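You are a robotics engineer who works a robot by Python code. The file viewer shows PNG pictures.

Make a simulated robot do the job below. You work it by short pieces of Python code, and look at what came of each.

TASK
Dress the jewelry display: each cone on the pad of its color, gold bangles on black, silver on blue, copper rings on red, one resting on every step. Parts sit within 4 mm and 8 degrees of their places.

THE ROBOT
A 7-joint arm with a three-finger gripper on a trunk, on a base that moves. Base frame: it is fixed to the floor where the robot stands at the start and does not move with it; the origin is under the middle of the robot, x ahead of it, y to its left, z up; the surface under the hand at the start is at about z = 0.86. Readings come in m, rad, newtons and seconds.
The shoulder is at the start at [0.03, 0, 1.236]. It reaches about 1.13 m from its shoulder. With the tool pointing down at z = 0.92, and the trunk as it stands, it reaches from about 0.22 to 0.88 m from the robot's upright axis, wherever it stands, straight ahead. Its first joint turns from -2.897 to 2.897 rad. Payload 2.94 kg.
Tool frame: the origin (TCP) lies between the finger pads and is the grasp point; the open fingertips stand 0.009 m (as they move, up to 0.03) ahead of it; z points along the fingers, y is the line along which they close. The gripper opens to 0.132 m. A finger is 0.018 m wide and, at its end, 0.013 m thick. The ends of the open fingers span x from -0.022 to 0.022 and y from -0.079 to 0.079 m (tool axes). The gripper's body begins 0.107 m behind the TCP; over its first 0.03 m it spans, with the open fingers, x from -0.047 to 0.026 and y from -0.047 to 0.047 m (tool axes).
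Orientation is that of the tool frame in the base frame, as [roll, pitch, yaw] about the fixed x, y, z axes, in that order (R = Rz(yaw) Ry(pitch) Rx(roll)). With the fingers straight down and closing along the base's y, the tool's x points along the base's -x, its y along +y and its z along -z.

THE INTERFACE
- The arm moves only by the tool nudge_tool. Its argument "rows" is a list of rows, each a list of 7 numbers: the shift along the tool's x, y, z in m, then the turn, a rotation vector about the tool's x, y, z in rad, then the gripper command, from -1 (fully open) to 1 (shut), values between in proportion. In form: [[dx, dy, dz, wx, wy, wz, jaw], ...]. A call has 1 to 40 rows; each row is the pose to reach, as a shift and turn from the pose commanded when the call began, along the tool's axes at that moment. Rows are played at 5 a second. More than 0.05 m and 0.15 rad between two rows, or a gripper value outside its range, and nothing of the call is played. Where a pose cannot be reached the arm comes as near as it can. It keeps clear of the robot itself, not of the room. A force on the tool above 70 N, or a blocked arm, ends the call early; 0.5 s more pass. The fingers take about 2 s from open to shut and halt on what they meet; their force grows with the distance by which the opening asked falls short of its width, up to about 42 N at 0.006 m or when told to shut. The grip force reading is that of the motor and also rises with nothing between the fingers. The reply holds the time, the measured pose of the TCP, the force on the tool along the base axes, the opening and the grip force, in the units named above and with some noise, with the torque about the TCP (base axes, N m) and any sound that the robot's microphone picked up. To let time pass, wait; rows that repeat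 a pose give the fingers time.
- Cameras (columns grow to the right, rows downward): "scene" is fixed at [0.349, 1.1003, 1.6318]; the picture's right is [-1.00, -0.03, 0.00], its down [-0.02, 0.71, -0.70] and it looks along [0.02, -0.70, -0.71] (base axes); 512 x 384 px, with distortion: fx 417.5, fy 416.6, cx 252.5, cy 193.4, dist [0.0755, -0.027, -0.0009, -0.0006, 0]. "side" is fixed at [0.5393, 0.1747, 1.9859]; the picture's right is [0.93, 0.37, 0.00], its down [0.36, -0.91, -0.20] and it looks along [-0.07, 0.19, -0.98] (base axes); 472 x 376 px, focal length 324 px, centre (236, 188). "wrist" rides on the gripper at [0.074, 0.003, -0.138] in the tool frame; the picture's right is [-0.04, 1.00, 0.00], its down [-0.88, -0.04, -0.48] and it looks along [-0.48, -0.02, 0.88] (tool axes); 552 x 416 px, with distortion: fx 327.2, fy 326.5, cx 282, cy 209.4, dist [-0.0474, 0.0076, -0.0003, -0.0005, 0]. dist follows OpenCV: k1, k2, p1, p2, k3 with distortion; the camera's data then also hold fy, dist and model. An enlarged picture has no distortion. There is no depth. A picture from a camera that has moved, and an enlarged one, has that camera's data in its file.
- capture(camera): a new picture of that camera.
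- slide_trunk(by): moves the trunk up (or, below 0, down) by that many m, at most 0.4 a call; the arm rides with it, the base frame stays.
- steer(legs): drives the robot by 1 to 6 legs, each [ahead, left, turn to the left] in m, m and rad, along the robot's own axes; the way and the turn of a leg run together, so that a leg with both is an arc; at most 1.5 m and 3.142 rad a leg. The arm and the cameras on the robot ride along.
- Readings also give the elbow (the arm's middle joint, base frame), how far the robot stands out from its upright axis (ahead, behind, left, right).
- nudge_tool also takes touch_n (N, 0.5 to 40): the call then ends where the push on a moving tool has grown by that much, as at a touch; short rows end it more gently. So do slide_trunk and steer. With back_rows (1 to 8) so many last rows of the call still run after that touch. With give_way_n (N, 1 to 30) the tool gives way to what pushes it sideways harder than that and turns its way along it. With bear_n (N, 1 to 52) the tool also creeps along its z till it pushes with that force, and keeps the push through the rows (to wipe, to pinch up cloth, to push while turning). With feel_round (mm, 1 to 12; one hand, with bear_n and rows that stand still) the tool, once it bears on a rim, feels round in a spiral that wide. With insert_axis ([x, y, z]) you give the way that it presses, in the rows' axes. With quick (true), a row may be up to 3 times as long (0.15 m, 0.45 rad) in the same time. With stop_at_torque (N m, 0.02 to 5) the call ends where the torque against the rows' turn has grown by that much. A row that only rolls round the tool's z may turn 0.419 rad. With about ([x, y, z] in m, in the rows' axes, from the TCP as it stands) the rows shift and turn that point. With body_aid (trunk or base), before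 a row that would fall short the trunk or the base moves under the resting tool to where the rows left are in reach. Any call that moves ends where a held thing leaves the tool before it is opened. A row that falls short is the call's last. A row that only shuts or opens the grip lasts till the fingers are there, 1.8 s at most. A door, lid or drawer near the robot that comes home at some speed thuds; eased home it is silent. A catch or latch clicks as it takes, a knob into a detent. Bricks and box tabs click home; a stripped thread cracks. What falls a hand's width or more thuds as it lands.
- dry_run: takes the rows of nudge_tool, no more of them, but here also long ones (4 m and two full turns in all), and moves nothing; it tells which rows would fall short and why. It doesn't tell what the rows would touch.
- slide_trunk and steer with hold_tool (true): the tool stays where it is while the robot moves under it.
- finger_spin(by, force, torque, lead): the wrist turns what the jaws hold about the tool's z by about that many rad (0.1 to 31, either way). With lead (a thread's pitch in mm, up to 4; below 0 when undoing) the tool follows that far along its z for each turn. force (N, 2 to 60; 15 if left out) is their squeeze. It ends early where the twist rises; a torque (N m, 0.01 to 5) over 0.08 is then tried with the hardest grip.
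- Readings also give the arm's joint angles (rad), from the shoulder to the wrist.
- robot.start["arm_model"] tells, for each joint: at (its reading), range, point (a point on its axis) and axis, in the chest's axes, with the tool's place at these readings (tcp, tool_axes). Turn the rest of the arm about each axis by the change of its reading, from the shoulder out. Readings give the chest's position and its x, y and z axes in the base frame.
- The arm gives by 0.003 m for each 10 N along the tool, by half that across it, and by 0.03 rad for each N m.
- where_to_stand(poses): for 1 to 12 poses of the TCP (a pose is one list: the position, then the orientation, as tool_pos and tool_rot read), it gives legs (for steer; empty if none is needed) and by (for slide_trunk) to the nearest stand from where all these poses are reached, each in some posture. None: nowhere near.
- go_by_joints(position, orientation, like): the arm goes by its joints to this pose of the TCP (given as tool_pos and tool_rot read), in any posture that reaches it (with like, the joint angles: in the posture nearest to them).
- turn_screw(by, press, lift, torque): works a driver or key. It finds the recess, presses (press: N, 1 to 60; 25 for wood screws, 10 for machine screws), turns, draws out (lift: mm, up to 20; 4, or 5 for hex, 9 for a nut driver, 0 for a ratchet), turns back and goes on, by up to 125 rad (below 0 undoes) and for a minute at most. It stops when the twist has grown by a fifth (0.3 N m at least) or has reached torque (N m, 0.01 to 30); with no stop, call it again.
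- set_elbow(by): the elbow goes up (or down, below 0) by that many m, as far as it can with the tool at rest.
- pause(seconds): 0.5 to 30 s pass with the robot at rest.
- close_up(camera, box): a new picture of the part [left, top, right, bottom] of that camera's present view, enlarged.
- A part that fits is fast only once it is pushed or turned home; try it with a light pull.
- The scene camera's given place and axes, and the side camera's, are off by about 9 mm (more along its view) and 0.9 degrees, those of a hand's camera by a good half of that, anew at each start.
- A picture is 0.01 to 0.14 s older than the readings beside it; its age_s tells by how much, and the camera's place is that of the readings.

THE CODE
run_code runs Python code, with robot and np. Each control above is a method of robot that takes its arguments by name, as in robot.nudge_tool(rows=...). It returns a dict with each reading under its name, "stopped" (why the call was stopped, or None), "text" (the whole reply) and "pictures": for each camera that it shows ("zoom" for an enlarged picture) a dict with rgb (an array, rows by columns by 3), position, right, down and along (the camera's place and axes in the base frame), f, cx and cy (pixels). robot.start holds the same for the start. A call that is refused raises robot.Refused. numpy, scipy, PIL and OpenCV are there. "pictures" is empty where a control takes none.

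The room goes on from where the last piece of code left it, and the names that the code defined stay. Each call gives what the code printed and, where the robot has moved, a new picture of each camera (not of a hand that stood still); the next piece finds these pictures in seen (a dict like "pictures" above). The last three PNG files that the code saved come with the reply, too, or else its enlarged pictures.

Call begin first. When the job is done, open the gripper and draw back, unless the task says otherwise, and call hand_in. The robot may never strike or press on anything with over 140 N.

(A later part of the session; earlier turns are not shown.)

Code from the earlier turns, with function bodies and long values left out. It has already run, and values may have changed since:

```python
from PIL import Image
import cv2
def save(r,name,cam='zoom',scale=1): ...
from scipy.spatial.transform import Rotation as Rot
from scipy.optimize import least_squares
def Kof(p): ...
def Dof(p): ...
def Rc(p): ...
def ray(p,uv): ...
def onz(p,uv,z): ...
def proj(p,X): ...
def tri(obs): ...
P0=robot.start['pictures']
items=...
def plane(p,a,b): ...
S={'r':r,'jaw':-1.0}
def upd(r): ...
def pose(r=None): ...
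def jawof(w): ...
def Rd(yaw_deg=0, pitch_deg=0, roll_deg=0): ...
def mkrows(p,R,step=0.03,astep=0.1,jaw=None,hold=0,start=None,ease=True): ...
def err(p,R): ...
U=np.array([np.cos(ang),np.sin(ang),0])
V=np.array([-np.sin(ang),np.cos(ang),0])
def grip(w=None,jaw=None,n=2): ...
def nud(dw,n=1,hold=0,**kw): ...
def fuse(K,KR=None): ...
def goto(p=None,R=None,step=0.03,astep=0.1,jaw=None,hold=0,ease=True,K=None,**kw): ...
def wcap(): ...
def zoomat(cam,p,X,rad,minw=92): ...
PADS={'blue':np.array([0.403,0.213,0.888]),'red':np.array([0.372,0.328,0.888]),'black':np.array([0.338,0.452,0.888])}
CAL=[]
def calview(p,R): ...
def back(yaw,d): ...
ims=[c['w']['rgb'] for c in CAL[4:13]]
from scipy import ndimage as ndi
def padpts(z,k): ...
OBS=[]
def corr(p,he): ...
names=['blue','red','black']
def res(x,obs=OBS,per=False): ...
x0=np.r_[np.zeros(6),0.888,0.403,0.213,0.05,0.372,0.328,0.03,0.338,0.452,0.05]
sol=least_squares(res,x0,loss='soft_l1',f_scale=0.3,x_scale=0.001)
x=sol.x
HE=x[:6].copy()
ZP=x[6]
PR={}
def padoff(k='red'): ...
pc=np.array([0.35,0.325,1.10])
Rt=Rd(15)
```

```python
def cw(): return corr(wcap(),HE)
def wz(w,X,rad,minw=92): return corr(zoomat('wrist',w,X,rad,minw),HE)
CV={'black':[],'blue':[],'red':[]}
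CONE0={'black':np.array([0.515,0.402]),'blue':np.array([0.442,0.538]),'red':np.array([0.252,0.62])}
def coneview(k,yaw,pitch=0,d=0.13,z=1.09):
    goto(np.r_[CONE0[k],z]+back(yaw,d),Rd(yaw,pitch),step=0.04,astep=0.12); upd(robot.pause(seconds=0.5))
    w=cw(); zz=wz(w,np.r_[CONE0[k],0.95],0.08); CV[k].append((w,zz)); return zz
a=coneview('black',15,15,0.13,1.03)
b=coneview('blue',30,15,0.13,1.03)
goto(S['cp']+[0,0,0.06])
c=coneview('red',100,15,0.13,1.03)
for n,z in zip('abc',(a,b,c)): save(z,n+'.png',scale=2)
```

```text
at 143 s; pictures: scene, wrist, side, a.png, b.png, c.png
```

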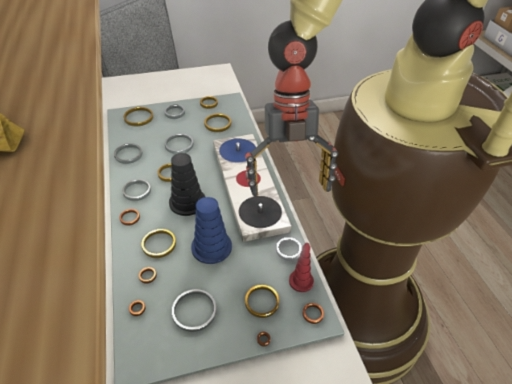

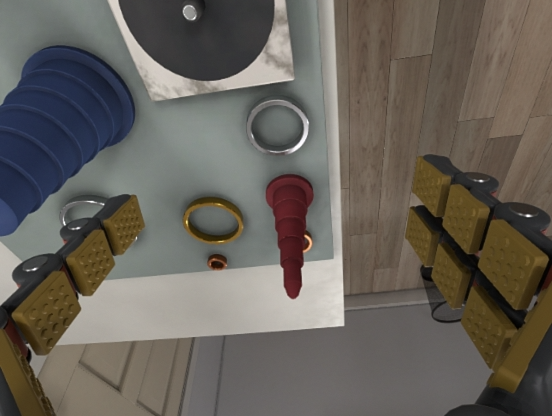

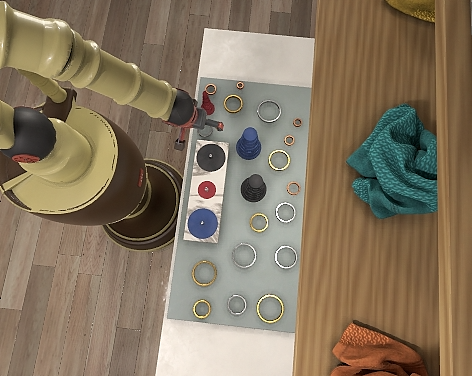

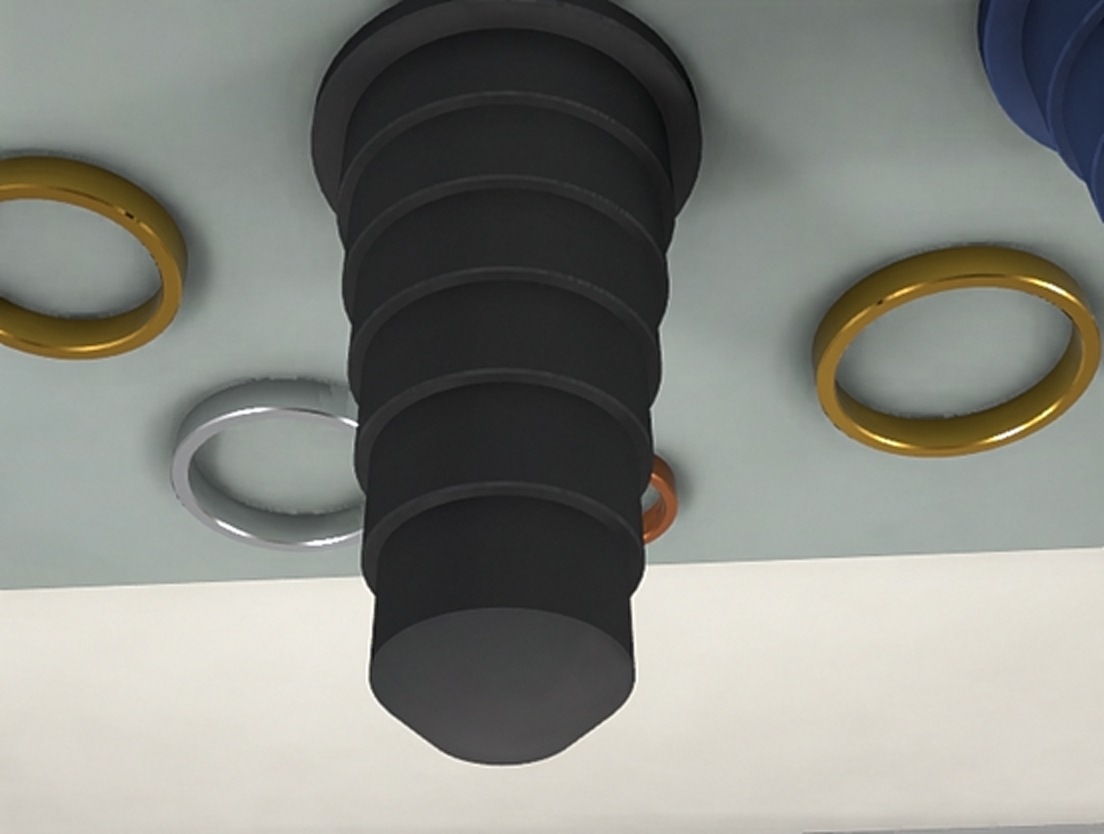

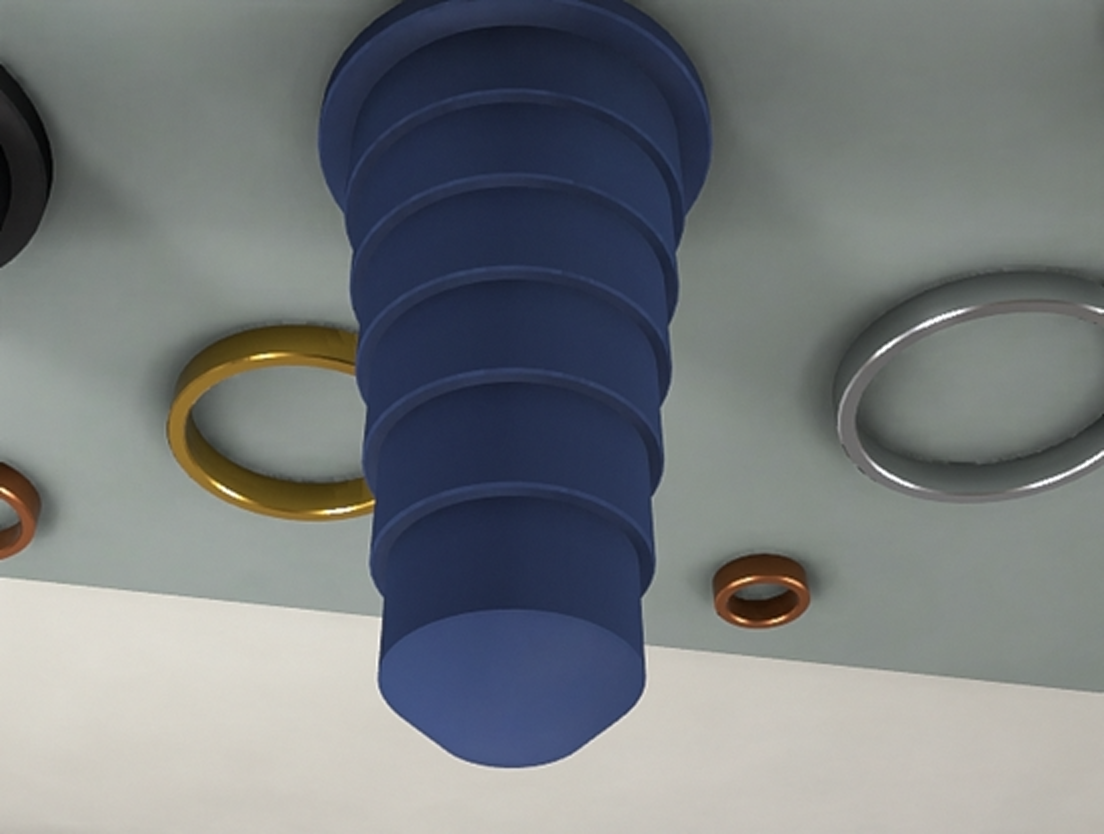

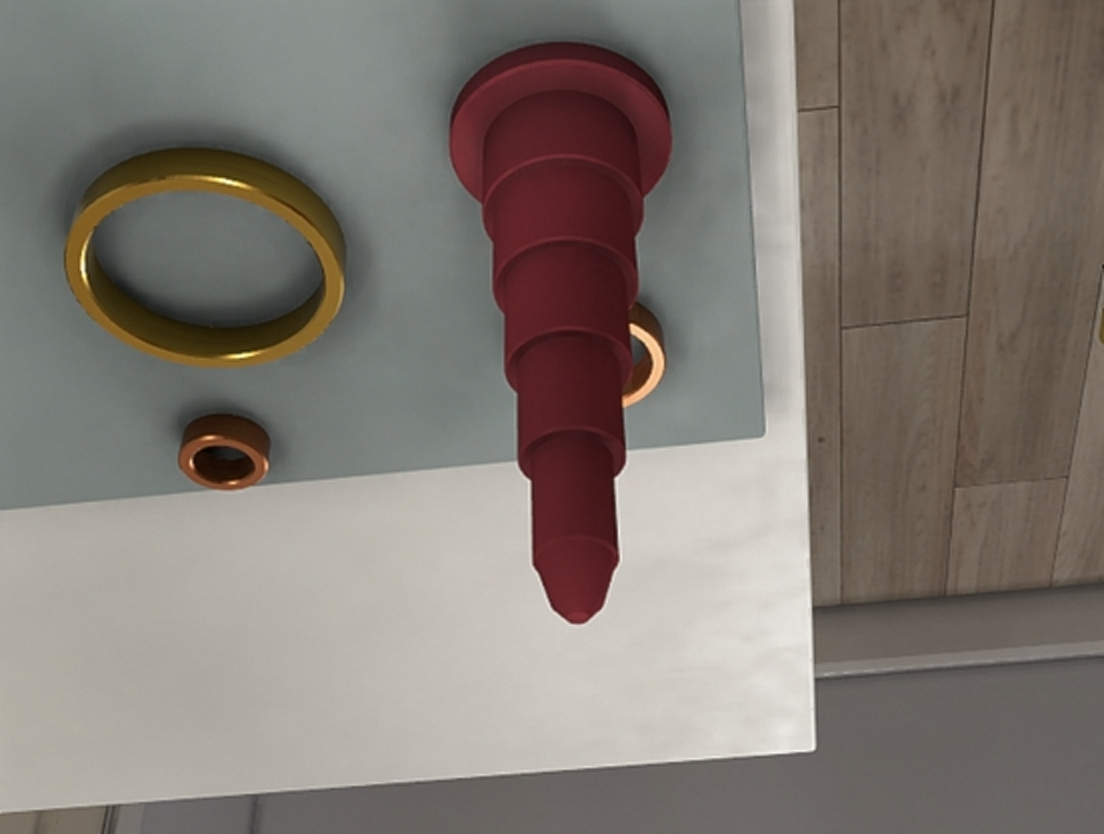

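```python
goto(S['cp']+[0,0,0.06])
c2=coneview('red',60,0,0.06,1.08)
c3=coneview('red',-20,0,0.06,1.08) if False else None
b2=coneview('blue',90,0,0.07,1.09)
a2=coneview('black',90,0,0.07,1.09)
a3=coneview('black',-45,0,0.07,1.09)
b3=coneview('blue',-45,0,0.07,1.09)
c3=coneview('red',-45,0,0.06,1.08)
Image.fromarray(np.vstack([np.hstack([z['rgb'] for z in (a2,b2,c2)]),np.hstack([z['rgb'] for z in (a3,b3,c3)])])).save('a.png')
```

```text
at 164 s; pictures: scene, wrist, side, a.png
```

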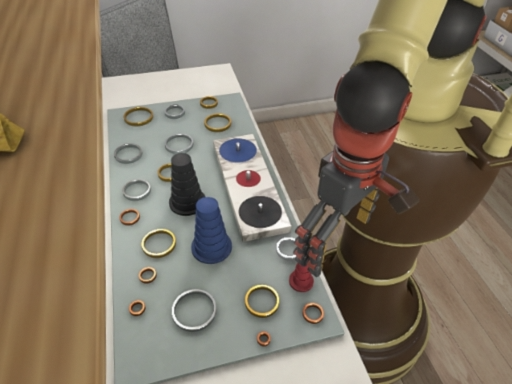

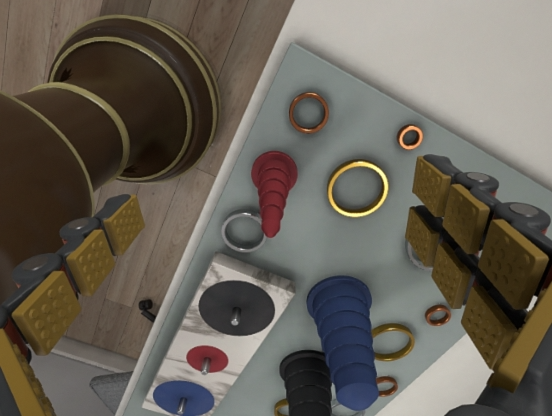

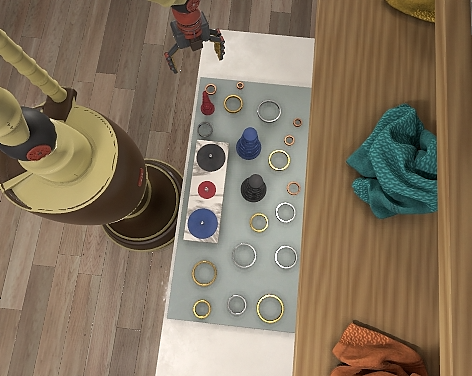

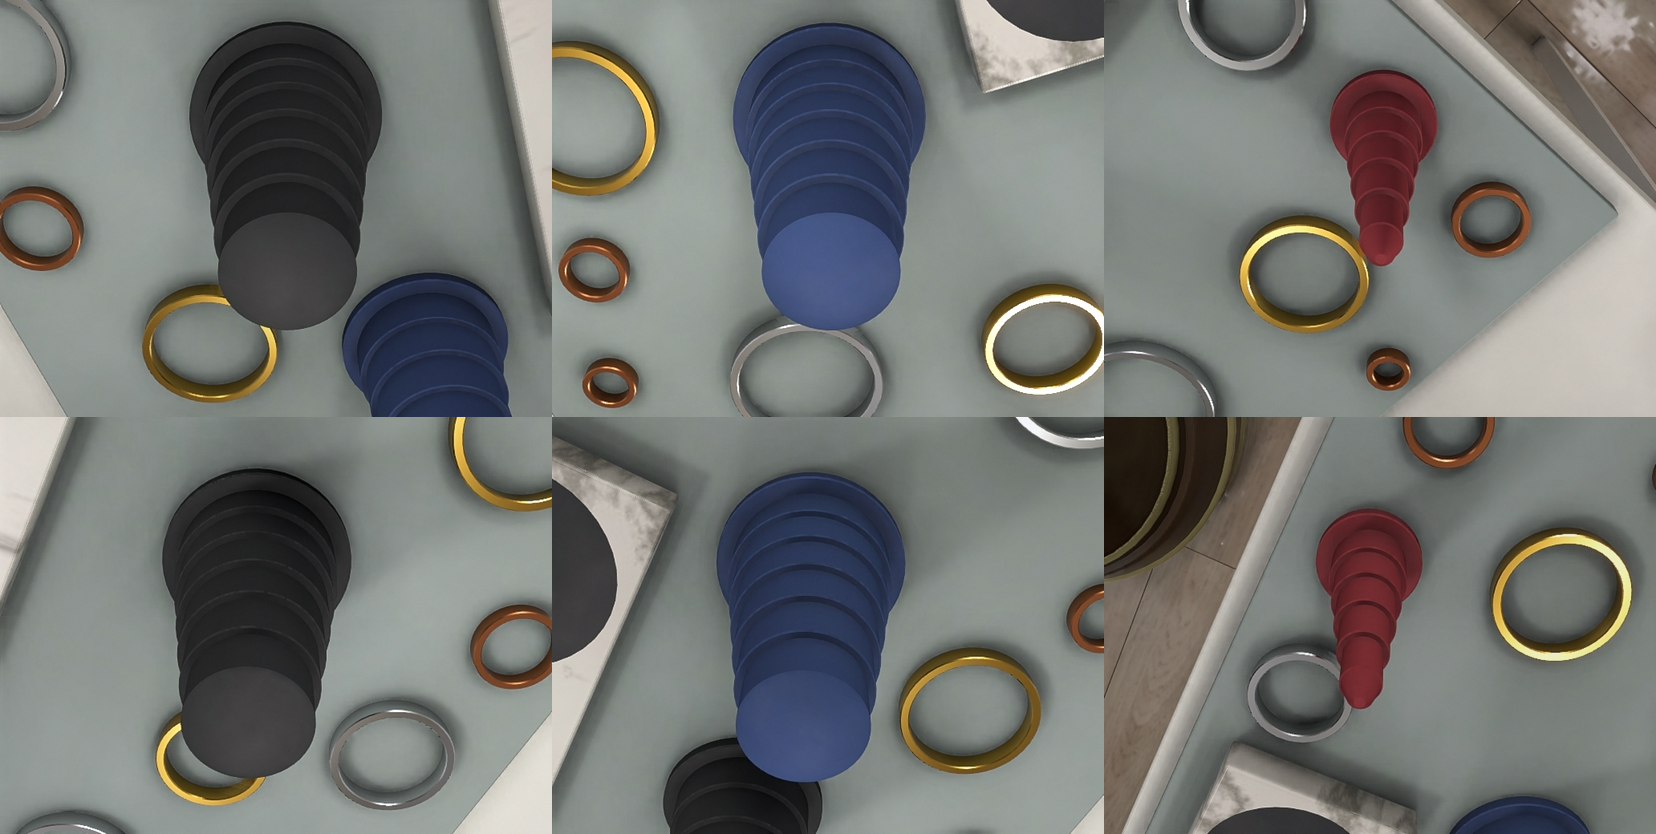

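```python
def conemask(z,k):
    im=cv2.GaussianBlur(z['rgb'].astype(np.float32),(0,0),0.8); R_,G_,B_=im[...,0],im[...,1],im[...,2]
    if k=='blue': m=(B_-R_>18)&(B_-G_>12)
    elif k=='red': m=(R_-G_>22)&(np.abs(G_-B_)<14)&(B_>G_-5)
    else: m=(im.max(2)<82)&(im.max(2)-im.min(2)<9)
    return ndi.binary_opening(m,iterations=1),im
def conepts(z,k,c3):
    m,im=conemask(z,k)
    m=ndi.binary_closing(m,iterations=2)
    lab,n=ndi.label(m); c=proj(z,c3)[0]
    yy,xx=np.mgrid[:m.shape[0],:m.shape[1]]
    near=(xx-c[0])**2+(yy-c[1])**2<40**2
    cnt=np.bincount(lab[near].ravel(),minlength=n+1); cnt[0]=0
    m=ndi.binary_fill_holes(lab==cnt.argmax())
    sm=cv2.GaussianBlur(m.astype(np.float32),(0,0),2.5); gy,gx=np.gradient(sm)
    cs,_=cv2.findContours(m.astype(np.uint8),cv2.RETR_EXTERNAL,cv2.CHAIN_APPROX_NONE); P=max(cs,key=len)[:,0]
    H,W=m.shape; P=P[(P[:,0]>7)&(P[:,0]<W-8)&(P[:,1]>7)&(P[:,1]<H-8)][::3]
    t=np.arange(-3.5,3.51,0.25); out=[]
    for p in P:
        nn=-np.array([gx[p[1],p[0]],gy[p[1],p[0]]]); nn/=np.linalg.norm(nn)+1e-9
        q=p+t[:,None]*nn; v=np.array([ndi.map_coordinates(im[...,c_],[q[:,1],q[:,0]],order=1) for c_ in range(3)]).T
        if np.linalg.norm(v[-1]-v[0])<25: continue
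        d=np.linalg.norm(np.gradient(v,axis=0),axis=1); d=np.clip(d-0.4*d.max(),0,None); out.append(p+nn*(d@t)/d.sum())
    return np.array(out)
def segs(sh,n):
    z0,hf,rf,h,r0,dr,ht,rt=sh
    s=[(z0,z0+hf,rf,rf)]
    for i in range(n): s.append((z0+hf+i*h,z0+hf+(i+1)*h,r0-i*dr,r0-i*dr))
    s.append((z0+hf+n*h,z0+hf+n*h+ht,r0-(n-1)*dr,rt))
    return s
def sil(z,P,c,sg):
    d=ray(z,P); o=z['position']; best=np.full(len(P),9.)
    for (za,zb,ra,rb) in sg:
        t=np.linspace(0,1,25); zz=za+(zb-za)*t; rr=ra+(rb-ra)*t
        s=(zz[None,:]-o[2])/d[:,2:3]
        f=np.hypot(o[0]+s*d[:,0:1]-c[0],o[1]+s*d[:,1:2]-c[1])-rr
        best=np.minimum(best,f.min(1))
    return best*1000
CP={k:[conepts(z,k,np.r_[CONE0[k],0.95]) for w,z in CV[k]] for k in CV}
def fitshape(keys,sh0,n):
    def f(x):
        return np.concatenate([sil(z,P,x[8+2*j:10+2*j],segs(x[:8],n)) for j,k in enumerate(keys) for (w,z),P in zip(CV[k],CP[k])])
    x=np.r_[sh0,np.concatenate([CONE0[k] for k in keys])]
    for fs in (2,0.3): x=least_squares(f,x,loss='cauchy',f_scale=fs,x_scale=0.001).x
    print(keys,x,np.median(np.abs(f(x)))); return x
xb=fitshape(['black','blue'],[0.873,0.005,0.046,0.024,0.038,0.003,0.012,0.01],6)
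xr=fitshape(['red'],[0.873,0.005,0.026,0.024,0.018,0.0025,0.012,0.003],5)
def drawc(im,z,c,r,col,sc=2,R=None):
    a=np.linspace(0,2*np.pi,73); X=np.c_[r*np.cos(a),r*np.sin(a),0*a]
    if R is not None: X=X@R.T
    q=(proj(z,X+c)+0.5)*sc-0.5
    cv2.polylines(im,[np.round(q*16).astype(np.int32)],False,col,1,cv2.LINE_AA,4)
def up(z,sc=2): return cv2.resize(z['rgb'],None,fx=sc,fy=sc,interpolation=cv2.INTER_CUBIC)
def drawcone(im,z,c,sg,sc=2):
    for (za,zb,ra,rb) in sg: drawc(im,z,np.r_[c,zb],rb,(0,255,0),sc)
    drawc(im,z,np.r_[c,sg[0][0]],sg[0][2],(255,255,0),sc)
for nm,k,c,sg in (('a','blue',xb[10:12],segs(xb[:8],6)),('b','red',xr[8:10],segs(xr[:8],5))):
    z=CV[k][0][1]; im=up(z); drawcone(im,z,c,sg); Image.fromarray(im).save(nm+'.png')
```

```text
['black', 'blue'] [0.8729 0.0058 0.0445 0.0219 0.0367 0.003  0.0084 0.0126 0.5111 0.3916 0.4401 0.528 ] 0.29605529633838434
['red'] [  0.87     0.0089   0.0249   0.0227   0.0175   0.0027 249.095   71.8996   0.2485   0.6136] 0.5595492880952155
at 164 s; pictures: a.png, b.png
```

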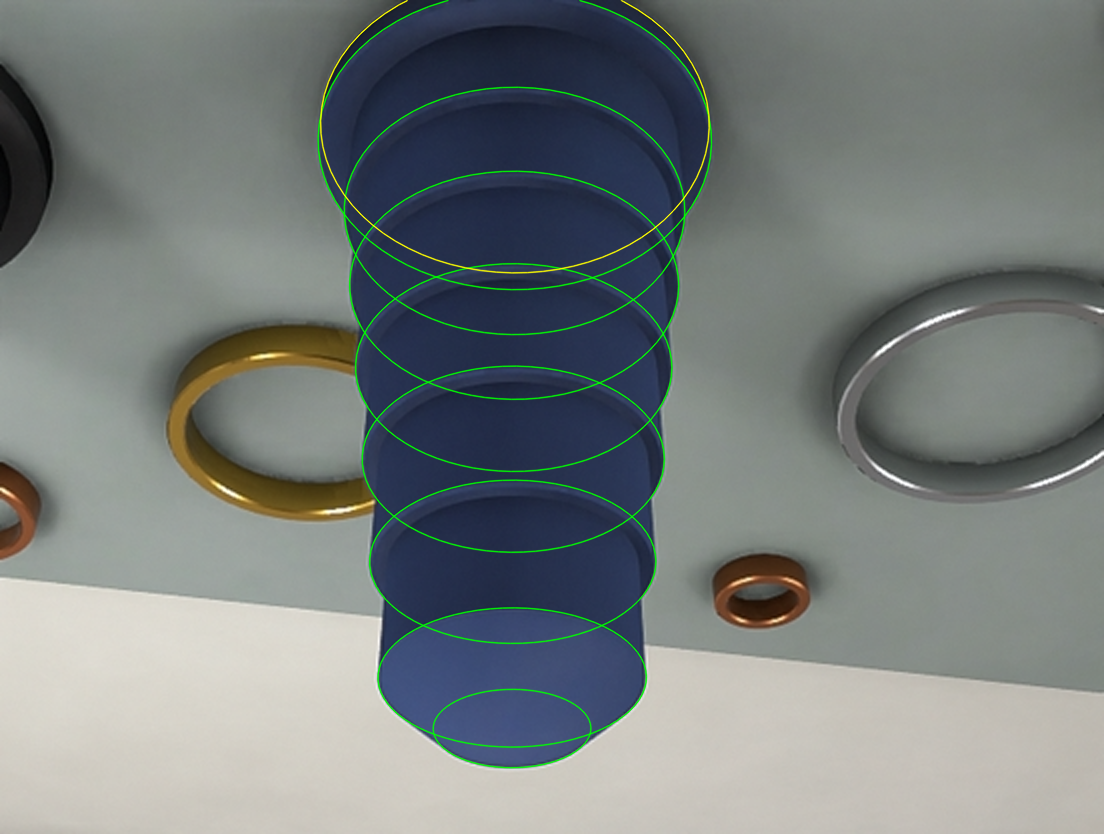

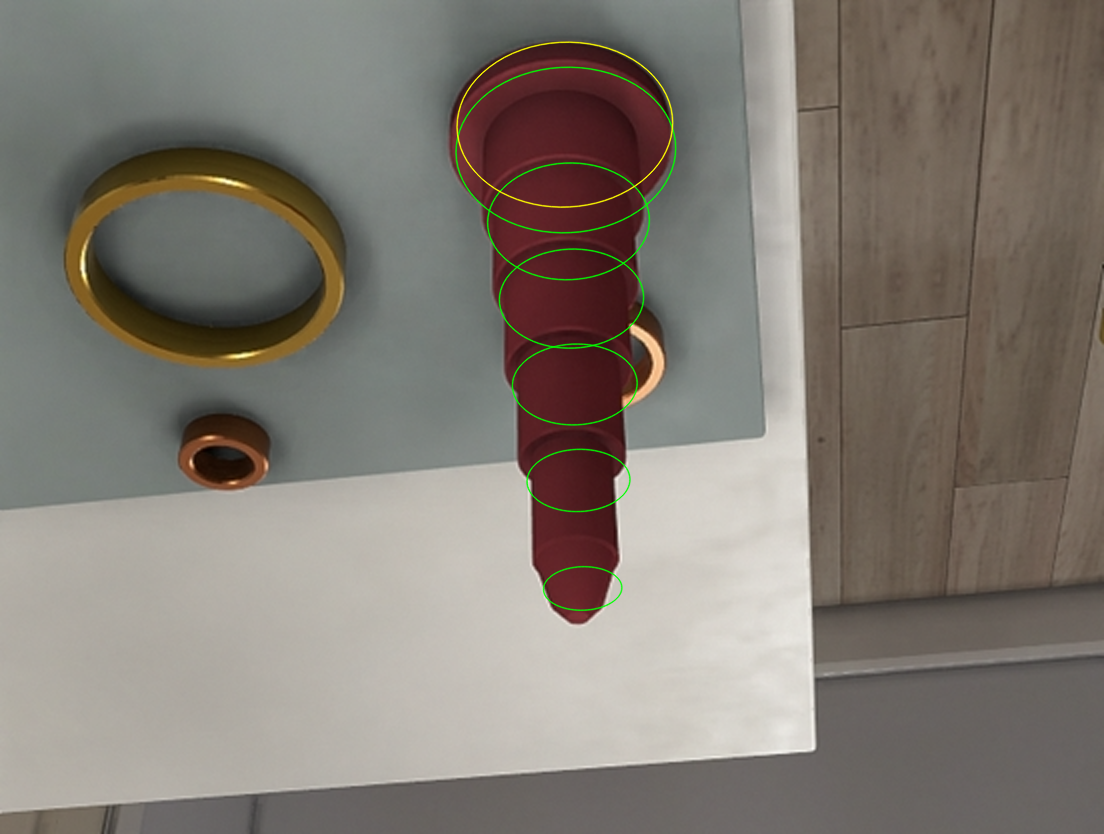

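```python
SH={'black':segs(xb[:8],6),'blue':segs(xb[:8],6)}
def rsegs(q):
    rf,h,r0,dr,h1,r1,h2,r2=q
    s=segs([0.873,0.006,rf,h,r0,dr,h1,r1],5); zt=s[-1][1]; s.append((zt,zt+h2,r1,r2)); return s
def f(x): return np.concatenate([sil(z,P,x[8+2*j:10+2*j],rsegs(x[:8])) for j,((w,z),P) in enumerate(zip(CV['red'],CP['red']))])
x=np.r_[0.025,0.022,0.018,0.0026,0.008,0.005,0.004,0.002,[0.2495,0.6136]*3]
lo=x-np.r_[0.003,0.002,0.003,0.001,0.005,0.003,0.003,0.0015,[0.005]*6]; hi=2*x-lo
x=least_squares(f,x,loss='cauchy',f_scale=0.5,x_scale=0.001,bounds=(lo,hi)).x; print(x*1000,np.median(np.abs(f(x))))
SH['red']=rsegs(x[:8]); print(np.array(SH['red'])); print(np.array(SH['blue']))
CONE={'black':xb[8:10].copy(),'blue':xb[10:12].copy(),'red':x[8:].reshape(3,2).mean(0)}
ims=[]
for j,(w,z) in enumerate(CV['red']):
    im=up(z); drawcone(im,z,x[8+2*j:10+2*j],SH['red']); ims.append(im[:,350:800])
Image.fromarray(np.hstack(ims)).save('a.png')
for k in ('black','blue'):
    for (w,z),P in zip(CV[k],CP[k]):
        print(k,(least_squares(lambda c:sil(z,P,c,SH[k]),CONE[k],loss='cauchy',f_scale=0.3,x_scale=0.001).x-CONE[k])*1000)
```

```text
[ 25.144   21.8126  17.4083   2.4631   8.67     4.7306   3.017    1.6869 249.9148 611.641  247.6757 613.407  248.4541 613.3197] 0.08272563312610501
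[[0.873  0.879  0.0251 0.0251]
 [0.879  0.9008 0.0174 0.0174]
 [0.9008 0.9226 0.0149 0.0149]
 [0.9226 0.9444 0.0125 0.0125]
 [0.9444 0.9663 0.01   0.01  ]
 [0.9663 0.9881 0.0076 0.0076]
 [0.9881 0.9967 0.0076 0.0047]
 [0.9967 0.9998 0.0047 0.0017]]
[[0.8729 0.8787 0.0445 0.0445]
 [0.8787 0.9006 0.0367 0.0367]
 [0.9006 0.9225 0.0338 0.0338]
 [0.9225 0.9443 0.0308 0.0308]
 [0.9443 0.9662 0.0278 0.0278]
 [0.9662 0.9881 0.0249 0.0249]
 [0.9881 1.01   0.0219 0.0219]
 [1.01   1.0184 0.0219 0.0126]]
black [-0.2289 -0.244 ]
black [-0.185   1.4101]
black [-0.4613  1.24  ]
blue [0.1642 0.0695]
blue [1.0569 1.2376]
blue [-0.2472  0.024 ]
at 164 s; pictures: a.png
```

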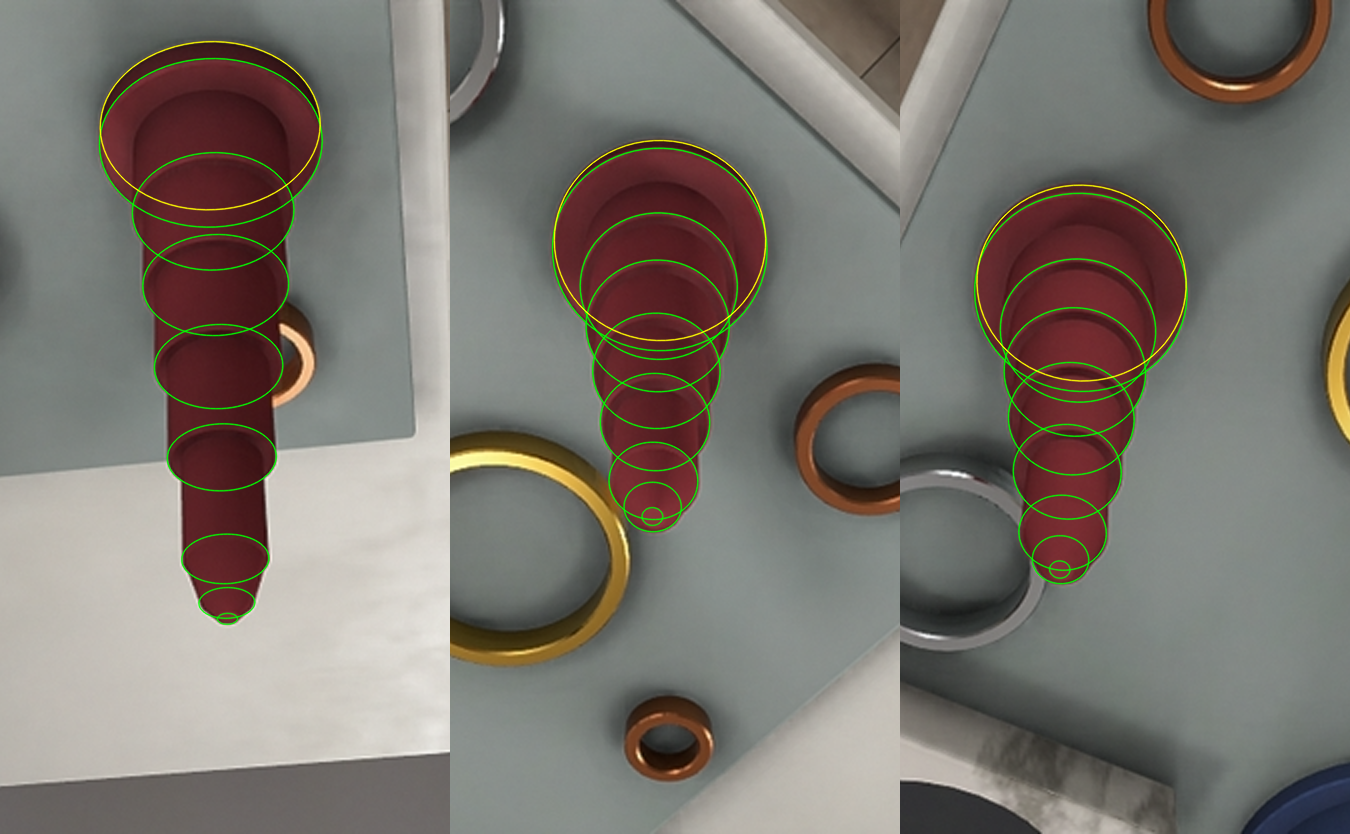

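```python
ZM=0.873
RING={}
for k,(a,b,c) in items.items():
    if k[1]=='_':
        RING[k]=dict(c=onz(P0['side'],b,0.88)[0][:2]+[-0.002,-0.008],views=[])
def uv(u,v,z): return u*U+v*V+np.array([0,0,z])
for k in RING: 
    c=np.r_[RING[k]['c'],0]; print(k,RING[k]['c'],round(c@U,3),round(c@V,3))
def survey(p,R,keys):
    goto(p,R,step=0.04,astep=0.12); upd(robot.pause(seconds=0.5)); w=cw()
    for k in keys:
        RING[k]['views'].append(wz(w,np.r_[RING[k]['c'],0.878],0.052 if k[0]!='c' else 0.034))
    return w
W1=survey(uv(0.42,0.54,1.08),Rd(15),['s_e','g_f','c_d','c_e'])
W2=survey(uv(0.58,0.54,1.07),Rd(15),['s_f','c_b','c_c'])
W3=survey(uv(0.58,0.36,1.07),Rd(15),['g_e','c_a','c_b'])
W4=survey(uv(0.58,0.10,1.07),Rd(15),['g_d','s_d','s_b','s_c'])
W5=survey(uv(0.56,-0.10,1.07),Rd(15),['g_a','s_a','g_b','g_c'])
def rect(z,c,zz,half=0.055,res=0.0003):
    n=int(2*half/res); g=(np.arange(n)-(n-1)/2)*res; gx,gy=np.meshgrid(g,g)
    X=np.c_[c[0]+gx.ravel(),c[1]-gy.ravel(),np.full(n*n,zz)]; q=proj(z,X).astype(np.float32).reshape(n,n,2)
    return cv2.remap(z['rgb'],q[...,0],q[...,1],cv2.INTER_CUBIC)
ims=[]
for k in RING:
    im=rect(RING[k]['views'][0],RING[k]['c'],0.882,res=0.0004); cv2.putText(im,k,(5,20),0,0.7,(255,255,255),2); ims.append(im)
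ims.append(ims[0]*0)
Image.fromarray(np.vstack([np.hstack(ims[i:i+6]) for i in (0,6,12)])).save('a.png')
```

```text
g_a [0.7024 0.0488] 0.69 -0.141
g_b [ 0.499  -0.0352] 0.471 -0.167
g_c [0.4614 0.0713] 0.464 -0.055
g_d [0.5705 0.2957] 0.629 0.132
g_e [0.5583 0.5271] 0.679 0.359
g_f [0.3261 0.6694] 0.493 0.558
s_a [0.5986 0.0209] 0.582 -0.14
s_b [0.563  0.1742] 0.589 0.017
s_c [0.6946 0.2229] 0.729 0.029
s_d [0.6444 0.3619] 0.718 0.176
s_e [0.2729 0.5392] 0.407 0.447
s_f [0.4603 0.6886] 0.628 0.541
c_a [0.6385 0.4499] 0.735 0.263
c_b [0.5661 0.6104] 0.709 0.437
c_c [0.5698 0.6859] 0.732 0.509
c_d [0.327  0.7475] 0.515 0.633
c_e [0.2294 0.6913] 0.406 0.605
at 178 s; pictures: scene, wrist, side, a.png
```

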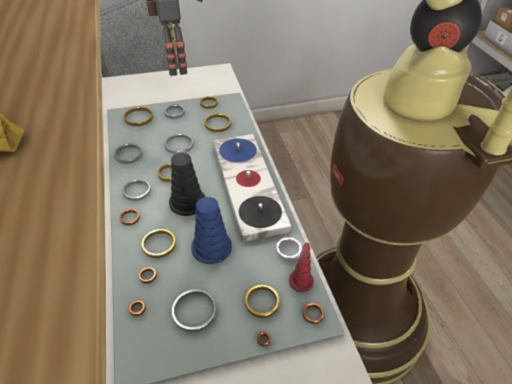

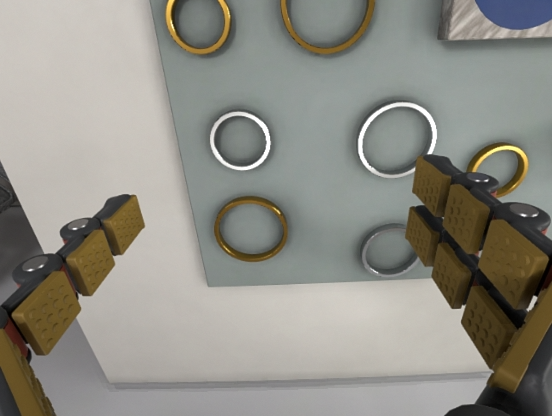

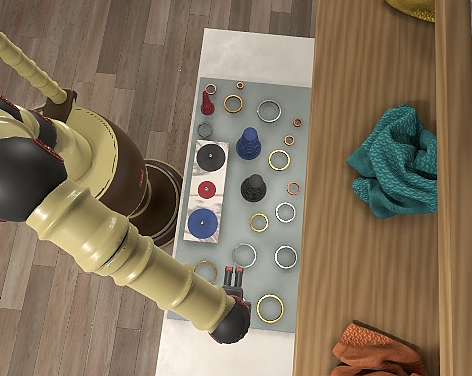

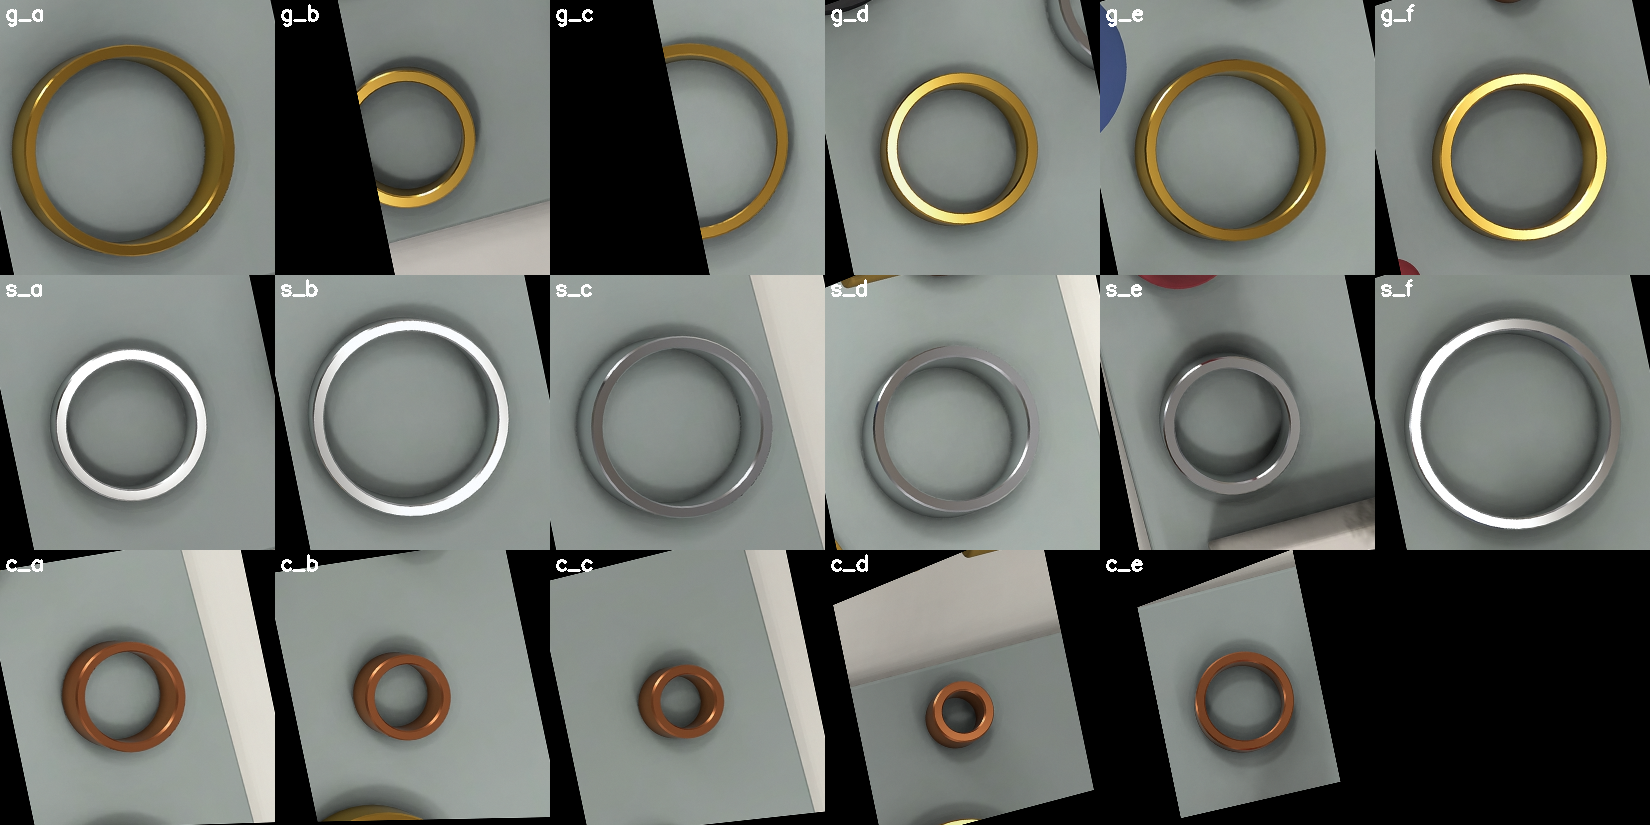

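```python
RING['g_b']['views']=[];RING['g_c']['views']=[]
W6=survey(uv(0.47,-0.10,1.07),Rd(15),['g_b','g_c'])
def chroma(z,metal):
    im=cv2.GaussianBlur(z['rgb'].astype(np.float32),(0,0),0.8)
    if metal=='s': return (im[...,0]+im[...,2])/2-im[...,1]   # mat is greenish, silver is neutral
    return im[...,0]-im[...,2]
def ringsil(z,P,c,ri,ro,z0,z1):
    d=ray(z,P); o=z['position']; zz=np.linspace(z0,z1,9); s=(zz[None,:]-o[2])/d[:,2:3]
    f=np.hypot(o[0]+s*d[:,0:1]-c[0],o[1]+s*d[:,1:2]-c[1])
    return (f.min(1)-ro)*1000,(f.max(1)-ri)*1000
def ringcont(z,k):
    ch=chroma(z,k[0]); m=ndi.binary_closing(ch>14,iterations=2); lab,n=ndi.label(m)
    c=proj(z,np.r_[RING[k]['c'],0.88])[0]; best=None
    for i in range(1,n+1):
        mm=lab==i
        if mm.sum()<500: continue
        dd=np.linalg.norm(np.array(ndi.center_of_mass(mm))[::-1]-c)
        if best is None or dd<best[0]: best=(dd,mm)
    mm=best[1]; fill=ndi.binary_fill_holes(mm); hole=fill&~mm
    o=max(cv2.findContours(fill.astype(np.uint8),cv2.RETR_EXTERNAL,cv2.CHAIN_APPROX_NONE)[0],key=len)[:,0].astype(float)
    h=max(cv2.findContours(hole.astype(np.uint8),cv2.RETR_EXTERNAL,cv2.CHAIN_APPROX_NONE)[0],key=len)[:,0].astype(float)
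    return o,h
for k in RING:
    if k[0]=='s': continue
    for z in RING[k]['views']:
        try: o,h=ringcont(z,k)
        except Exception as e: print(k,e); continue
        X=onz(z,o,0.88); c0=X[:,:2].mean(0); r0=np.linalg.norm(X[:,:2]-c0,axis=1).mean()
        f=lambda x:np.r_[ringsil(z,o,x[:2],x[2],x[3],ZM,ZM+x[4])[0],ringsil(z,h,x[:2],x[2],x[3],ZM,ZM+x[4])[1]]
        x=least_squares(f,np.r_[c0,r0-0.005,r0,0.009],loss='cauchy',f_scale=0.3,x_scale=0.001).x
        print(k,x*1000,np.median(np.abs(f(x)))); RING[k]['c']=x[:2]; RING[k]['fit']=x
ims=[rect(RING[k]['views'][0],RING[k]['c'],0.883,half=0.05,res=0.0002) for k in RING if k[0]=='s']
Image.fromarray(np.vstack([np.hstack(ims[:3]),np.hstack(ims[3:])])).save('a.png')
save(RING['c_d']['views'][0],'b.png',scale=2)
```

```text
g_a [698.7707  43.5648  37.1682  42.0997   9.8504] 0.10749303036051983
g_b [497.1528 -34.4537  22.5151  27.3689   9.8824] 0.11581997347484899
g_c [462.9678  70.6161  34.3527  39.1193  10.1747] 0.11977446683900106
g_d [570.1541 291.2414  25.3304  30.4148   9.7069] 0.09324641289317447
g_e [557.0618 521.953   31.2815  36.2246   9.9388] 0.09572555108822156
g_f [330.2746 661.5027  28.356   33.5038   9.8001] 0.11887709429280607
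c_a [636.5311 445.89    18.0883  22.0705   8.0448] 0.07401648086404963
c_b [565.0646 606.1227  13.1855  17.1721   7.9944] 0.07221626358236422
c_b [566.342  603.7244  13.1492  17.1693   7.8638] 0.06849677692551559
c_c [570.7384 680.3527  10.691   14.7519   7.866 ] 0.07398177453325598
c_d [327.9721 738.3642   8.2697  12.3234   7.7202] 0.07512961431403645
c_e [232.6306 686.532   15.7322  19.8408   6.7999] 0.08199960896707222
at 180 s; pictures: scene, wrist, side, a.png, b.png
```

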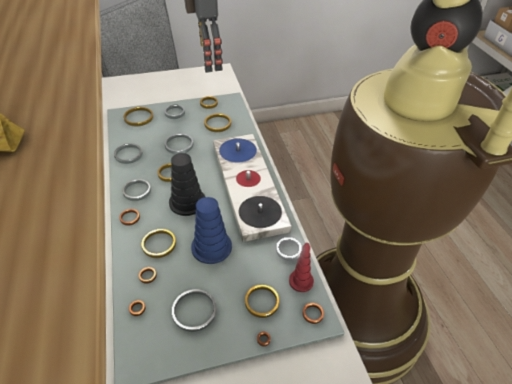

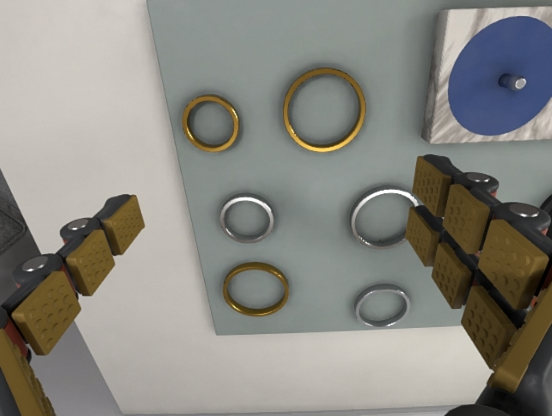

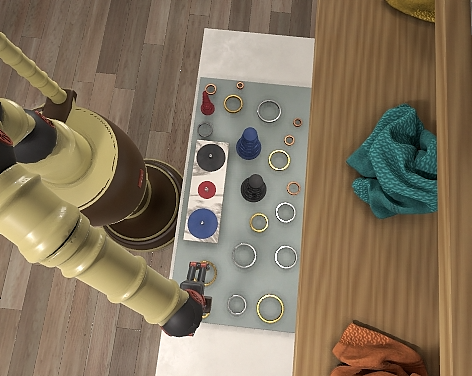

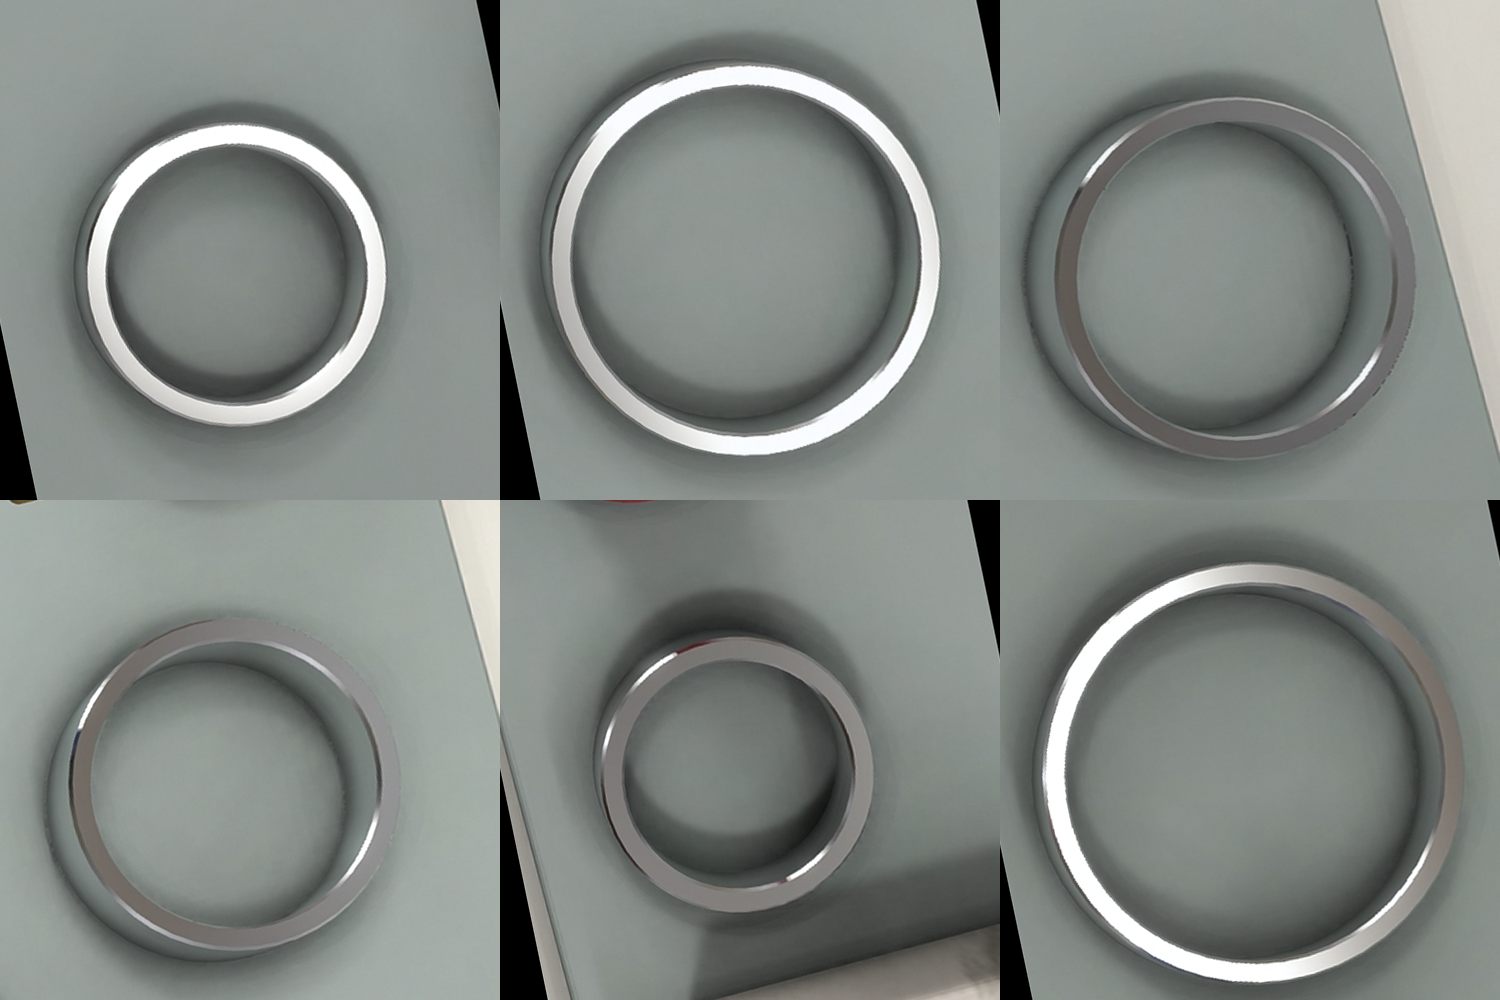

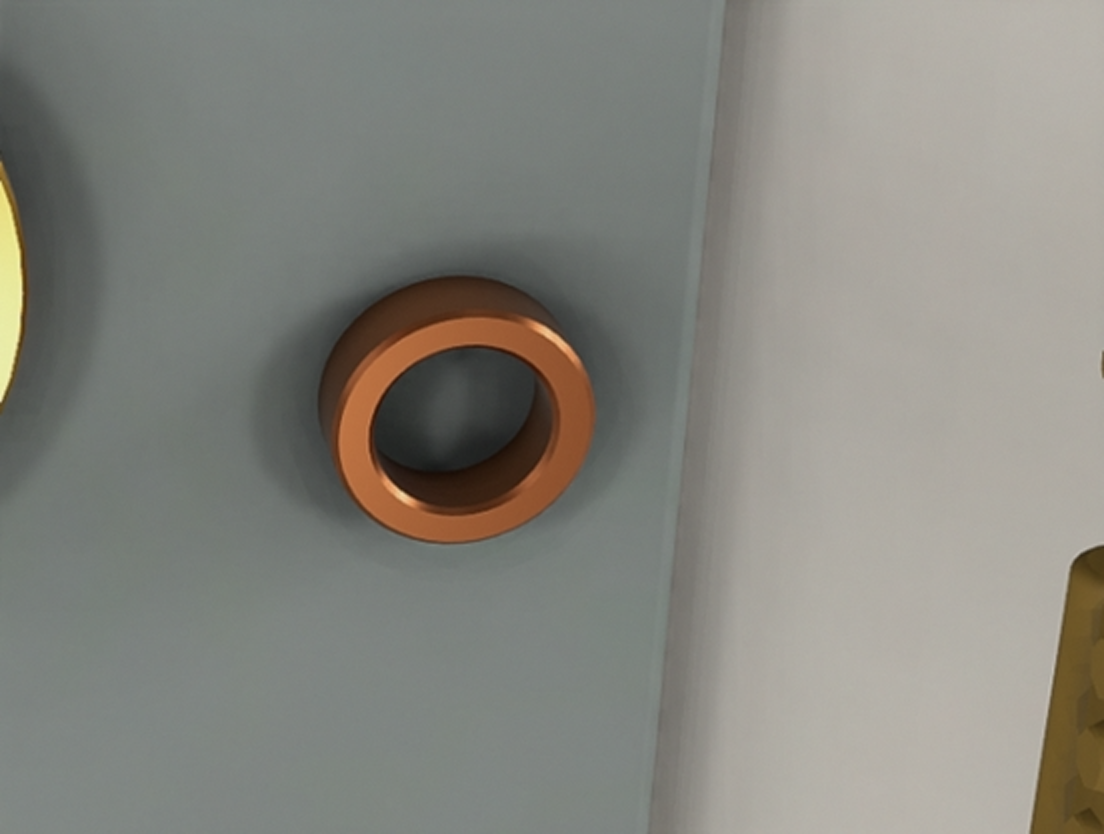

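```python
for k,(px,py,ro) in {'s_a':(236,274,30.5),'s_b':(246,260,39.5),'s_c':(235,278,36.5),'s_d':(234,283,33.5),'s_e':(237,274,27.5),'s_f':(253,272,42.5)}.items():
    RING[k]['c']=RING[k]['c']+np.array([px-249.5,-(py-249.5)])*0.0002
ORDER={'black':['g_a','g_c','g_e','g_f','g_d','g_b'],'blue':['s_f','s_b','s_c','s_d','s_a','s_e'],'red':['c_a','c_e','c_b','c_c','c_d']}
for cone,ks in ORDER.items():
    for i,k in enumerate(ks):
        if cone=='red': RING[k].update(ri=0.0183-0.0025*i,ro=0.0222-0.0025*i,h=0.008)
        else: RING[k].update(ri=0.0374-0.003*i,ro=0.0423-0.003*i,h=0.010)
        RING[k].update(cone=cone,i=i)
def grip(w=None,jaw=None,n=2):
    j=jawof(w) if jaw is None else jaw
    S['jaw']=j
    r=upd(robot.nudge_tool(rows=[[0,0,0,0,0,0,j]]*n))
    if r['stopped']: print('STOPPED:',r['stopped'])
    return r
goto(uv(0.55,-0.062,1.0),Rd(15),jaw=jawof(0.10))
goto(uv(0.63,-0.062,0.93),Rd(-75),astep=0.12)
r=goto(uv(0.63,-0.062,0.905))
print(r['text'])
```

```text
t: 186.2
tool_pos: [0.6232, 0.1093, 0.9055]
tool_rot: [-3.141, -0.005, 1.832]
ft_force: [-0.4, 0.6, 0.1]
wrist_torque: [0.05, 0.01, -0.06]
grip_width: 0.0998
finger_force: 0.0
joint angles: [0.471, 0.681, 0.527, 1.223, 0.007, 0.707, 1.101]
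elbow: [0.3182, 0.1695, 1.4653]
joints allow a turn about the tool's z of: [1.745, -4.014]
trunk travel left (down, up): [-0.314, 0.226]
robot x, y, heading: [-0.0644, 0.2333, 0.272]
stands out: [0.701, 0.274, 0.287, 0.365]
chest position: [-0.0577, 0.2329, 1.2493]
chest axes: [[0.9638, 0.2665, -0.0054], [-0.2665, 0.9638, 0.0015], [0.0056, 0.0, 1.0]]
at 186 s; pictures: scene, wrist, side
```

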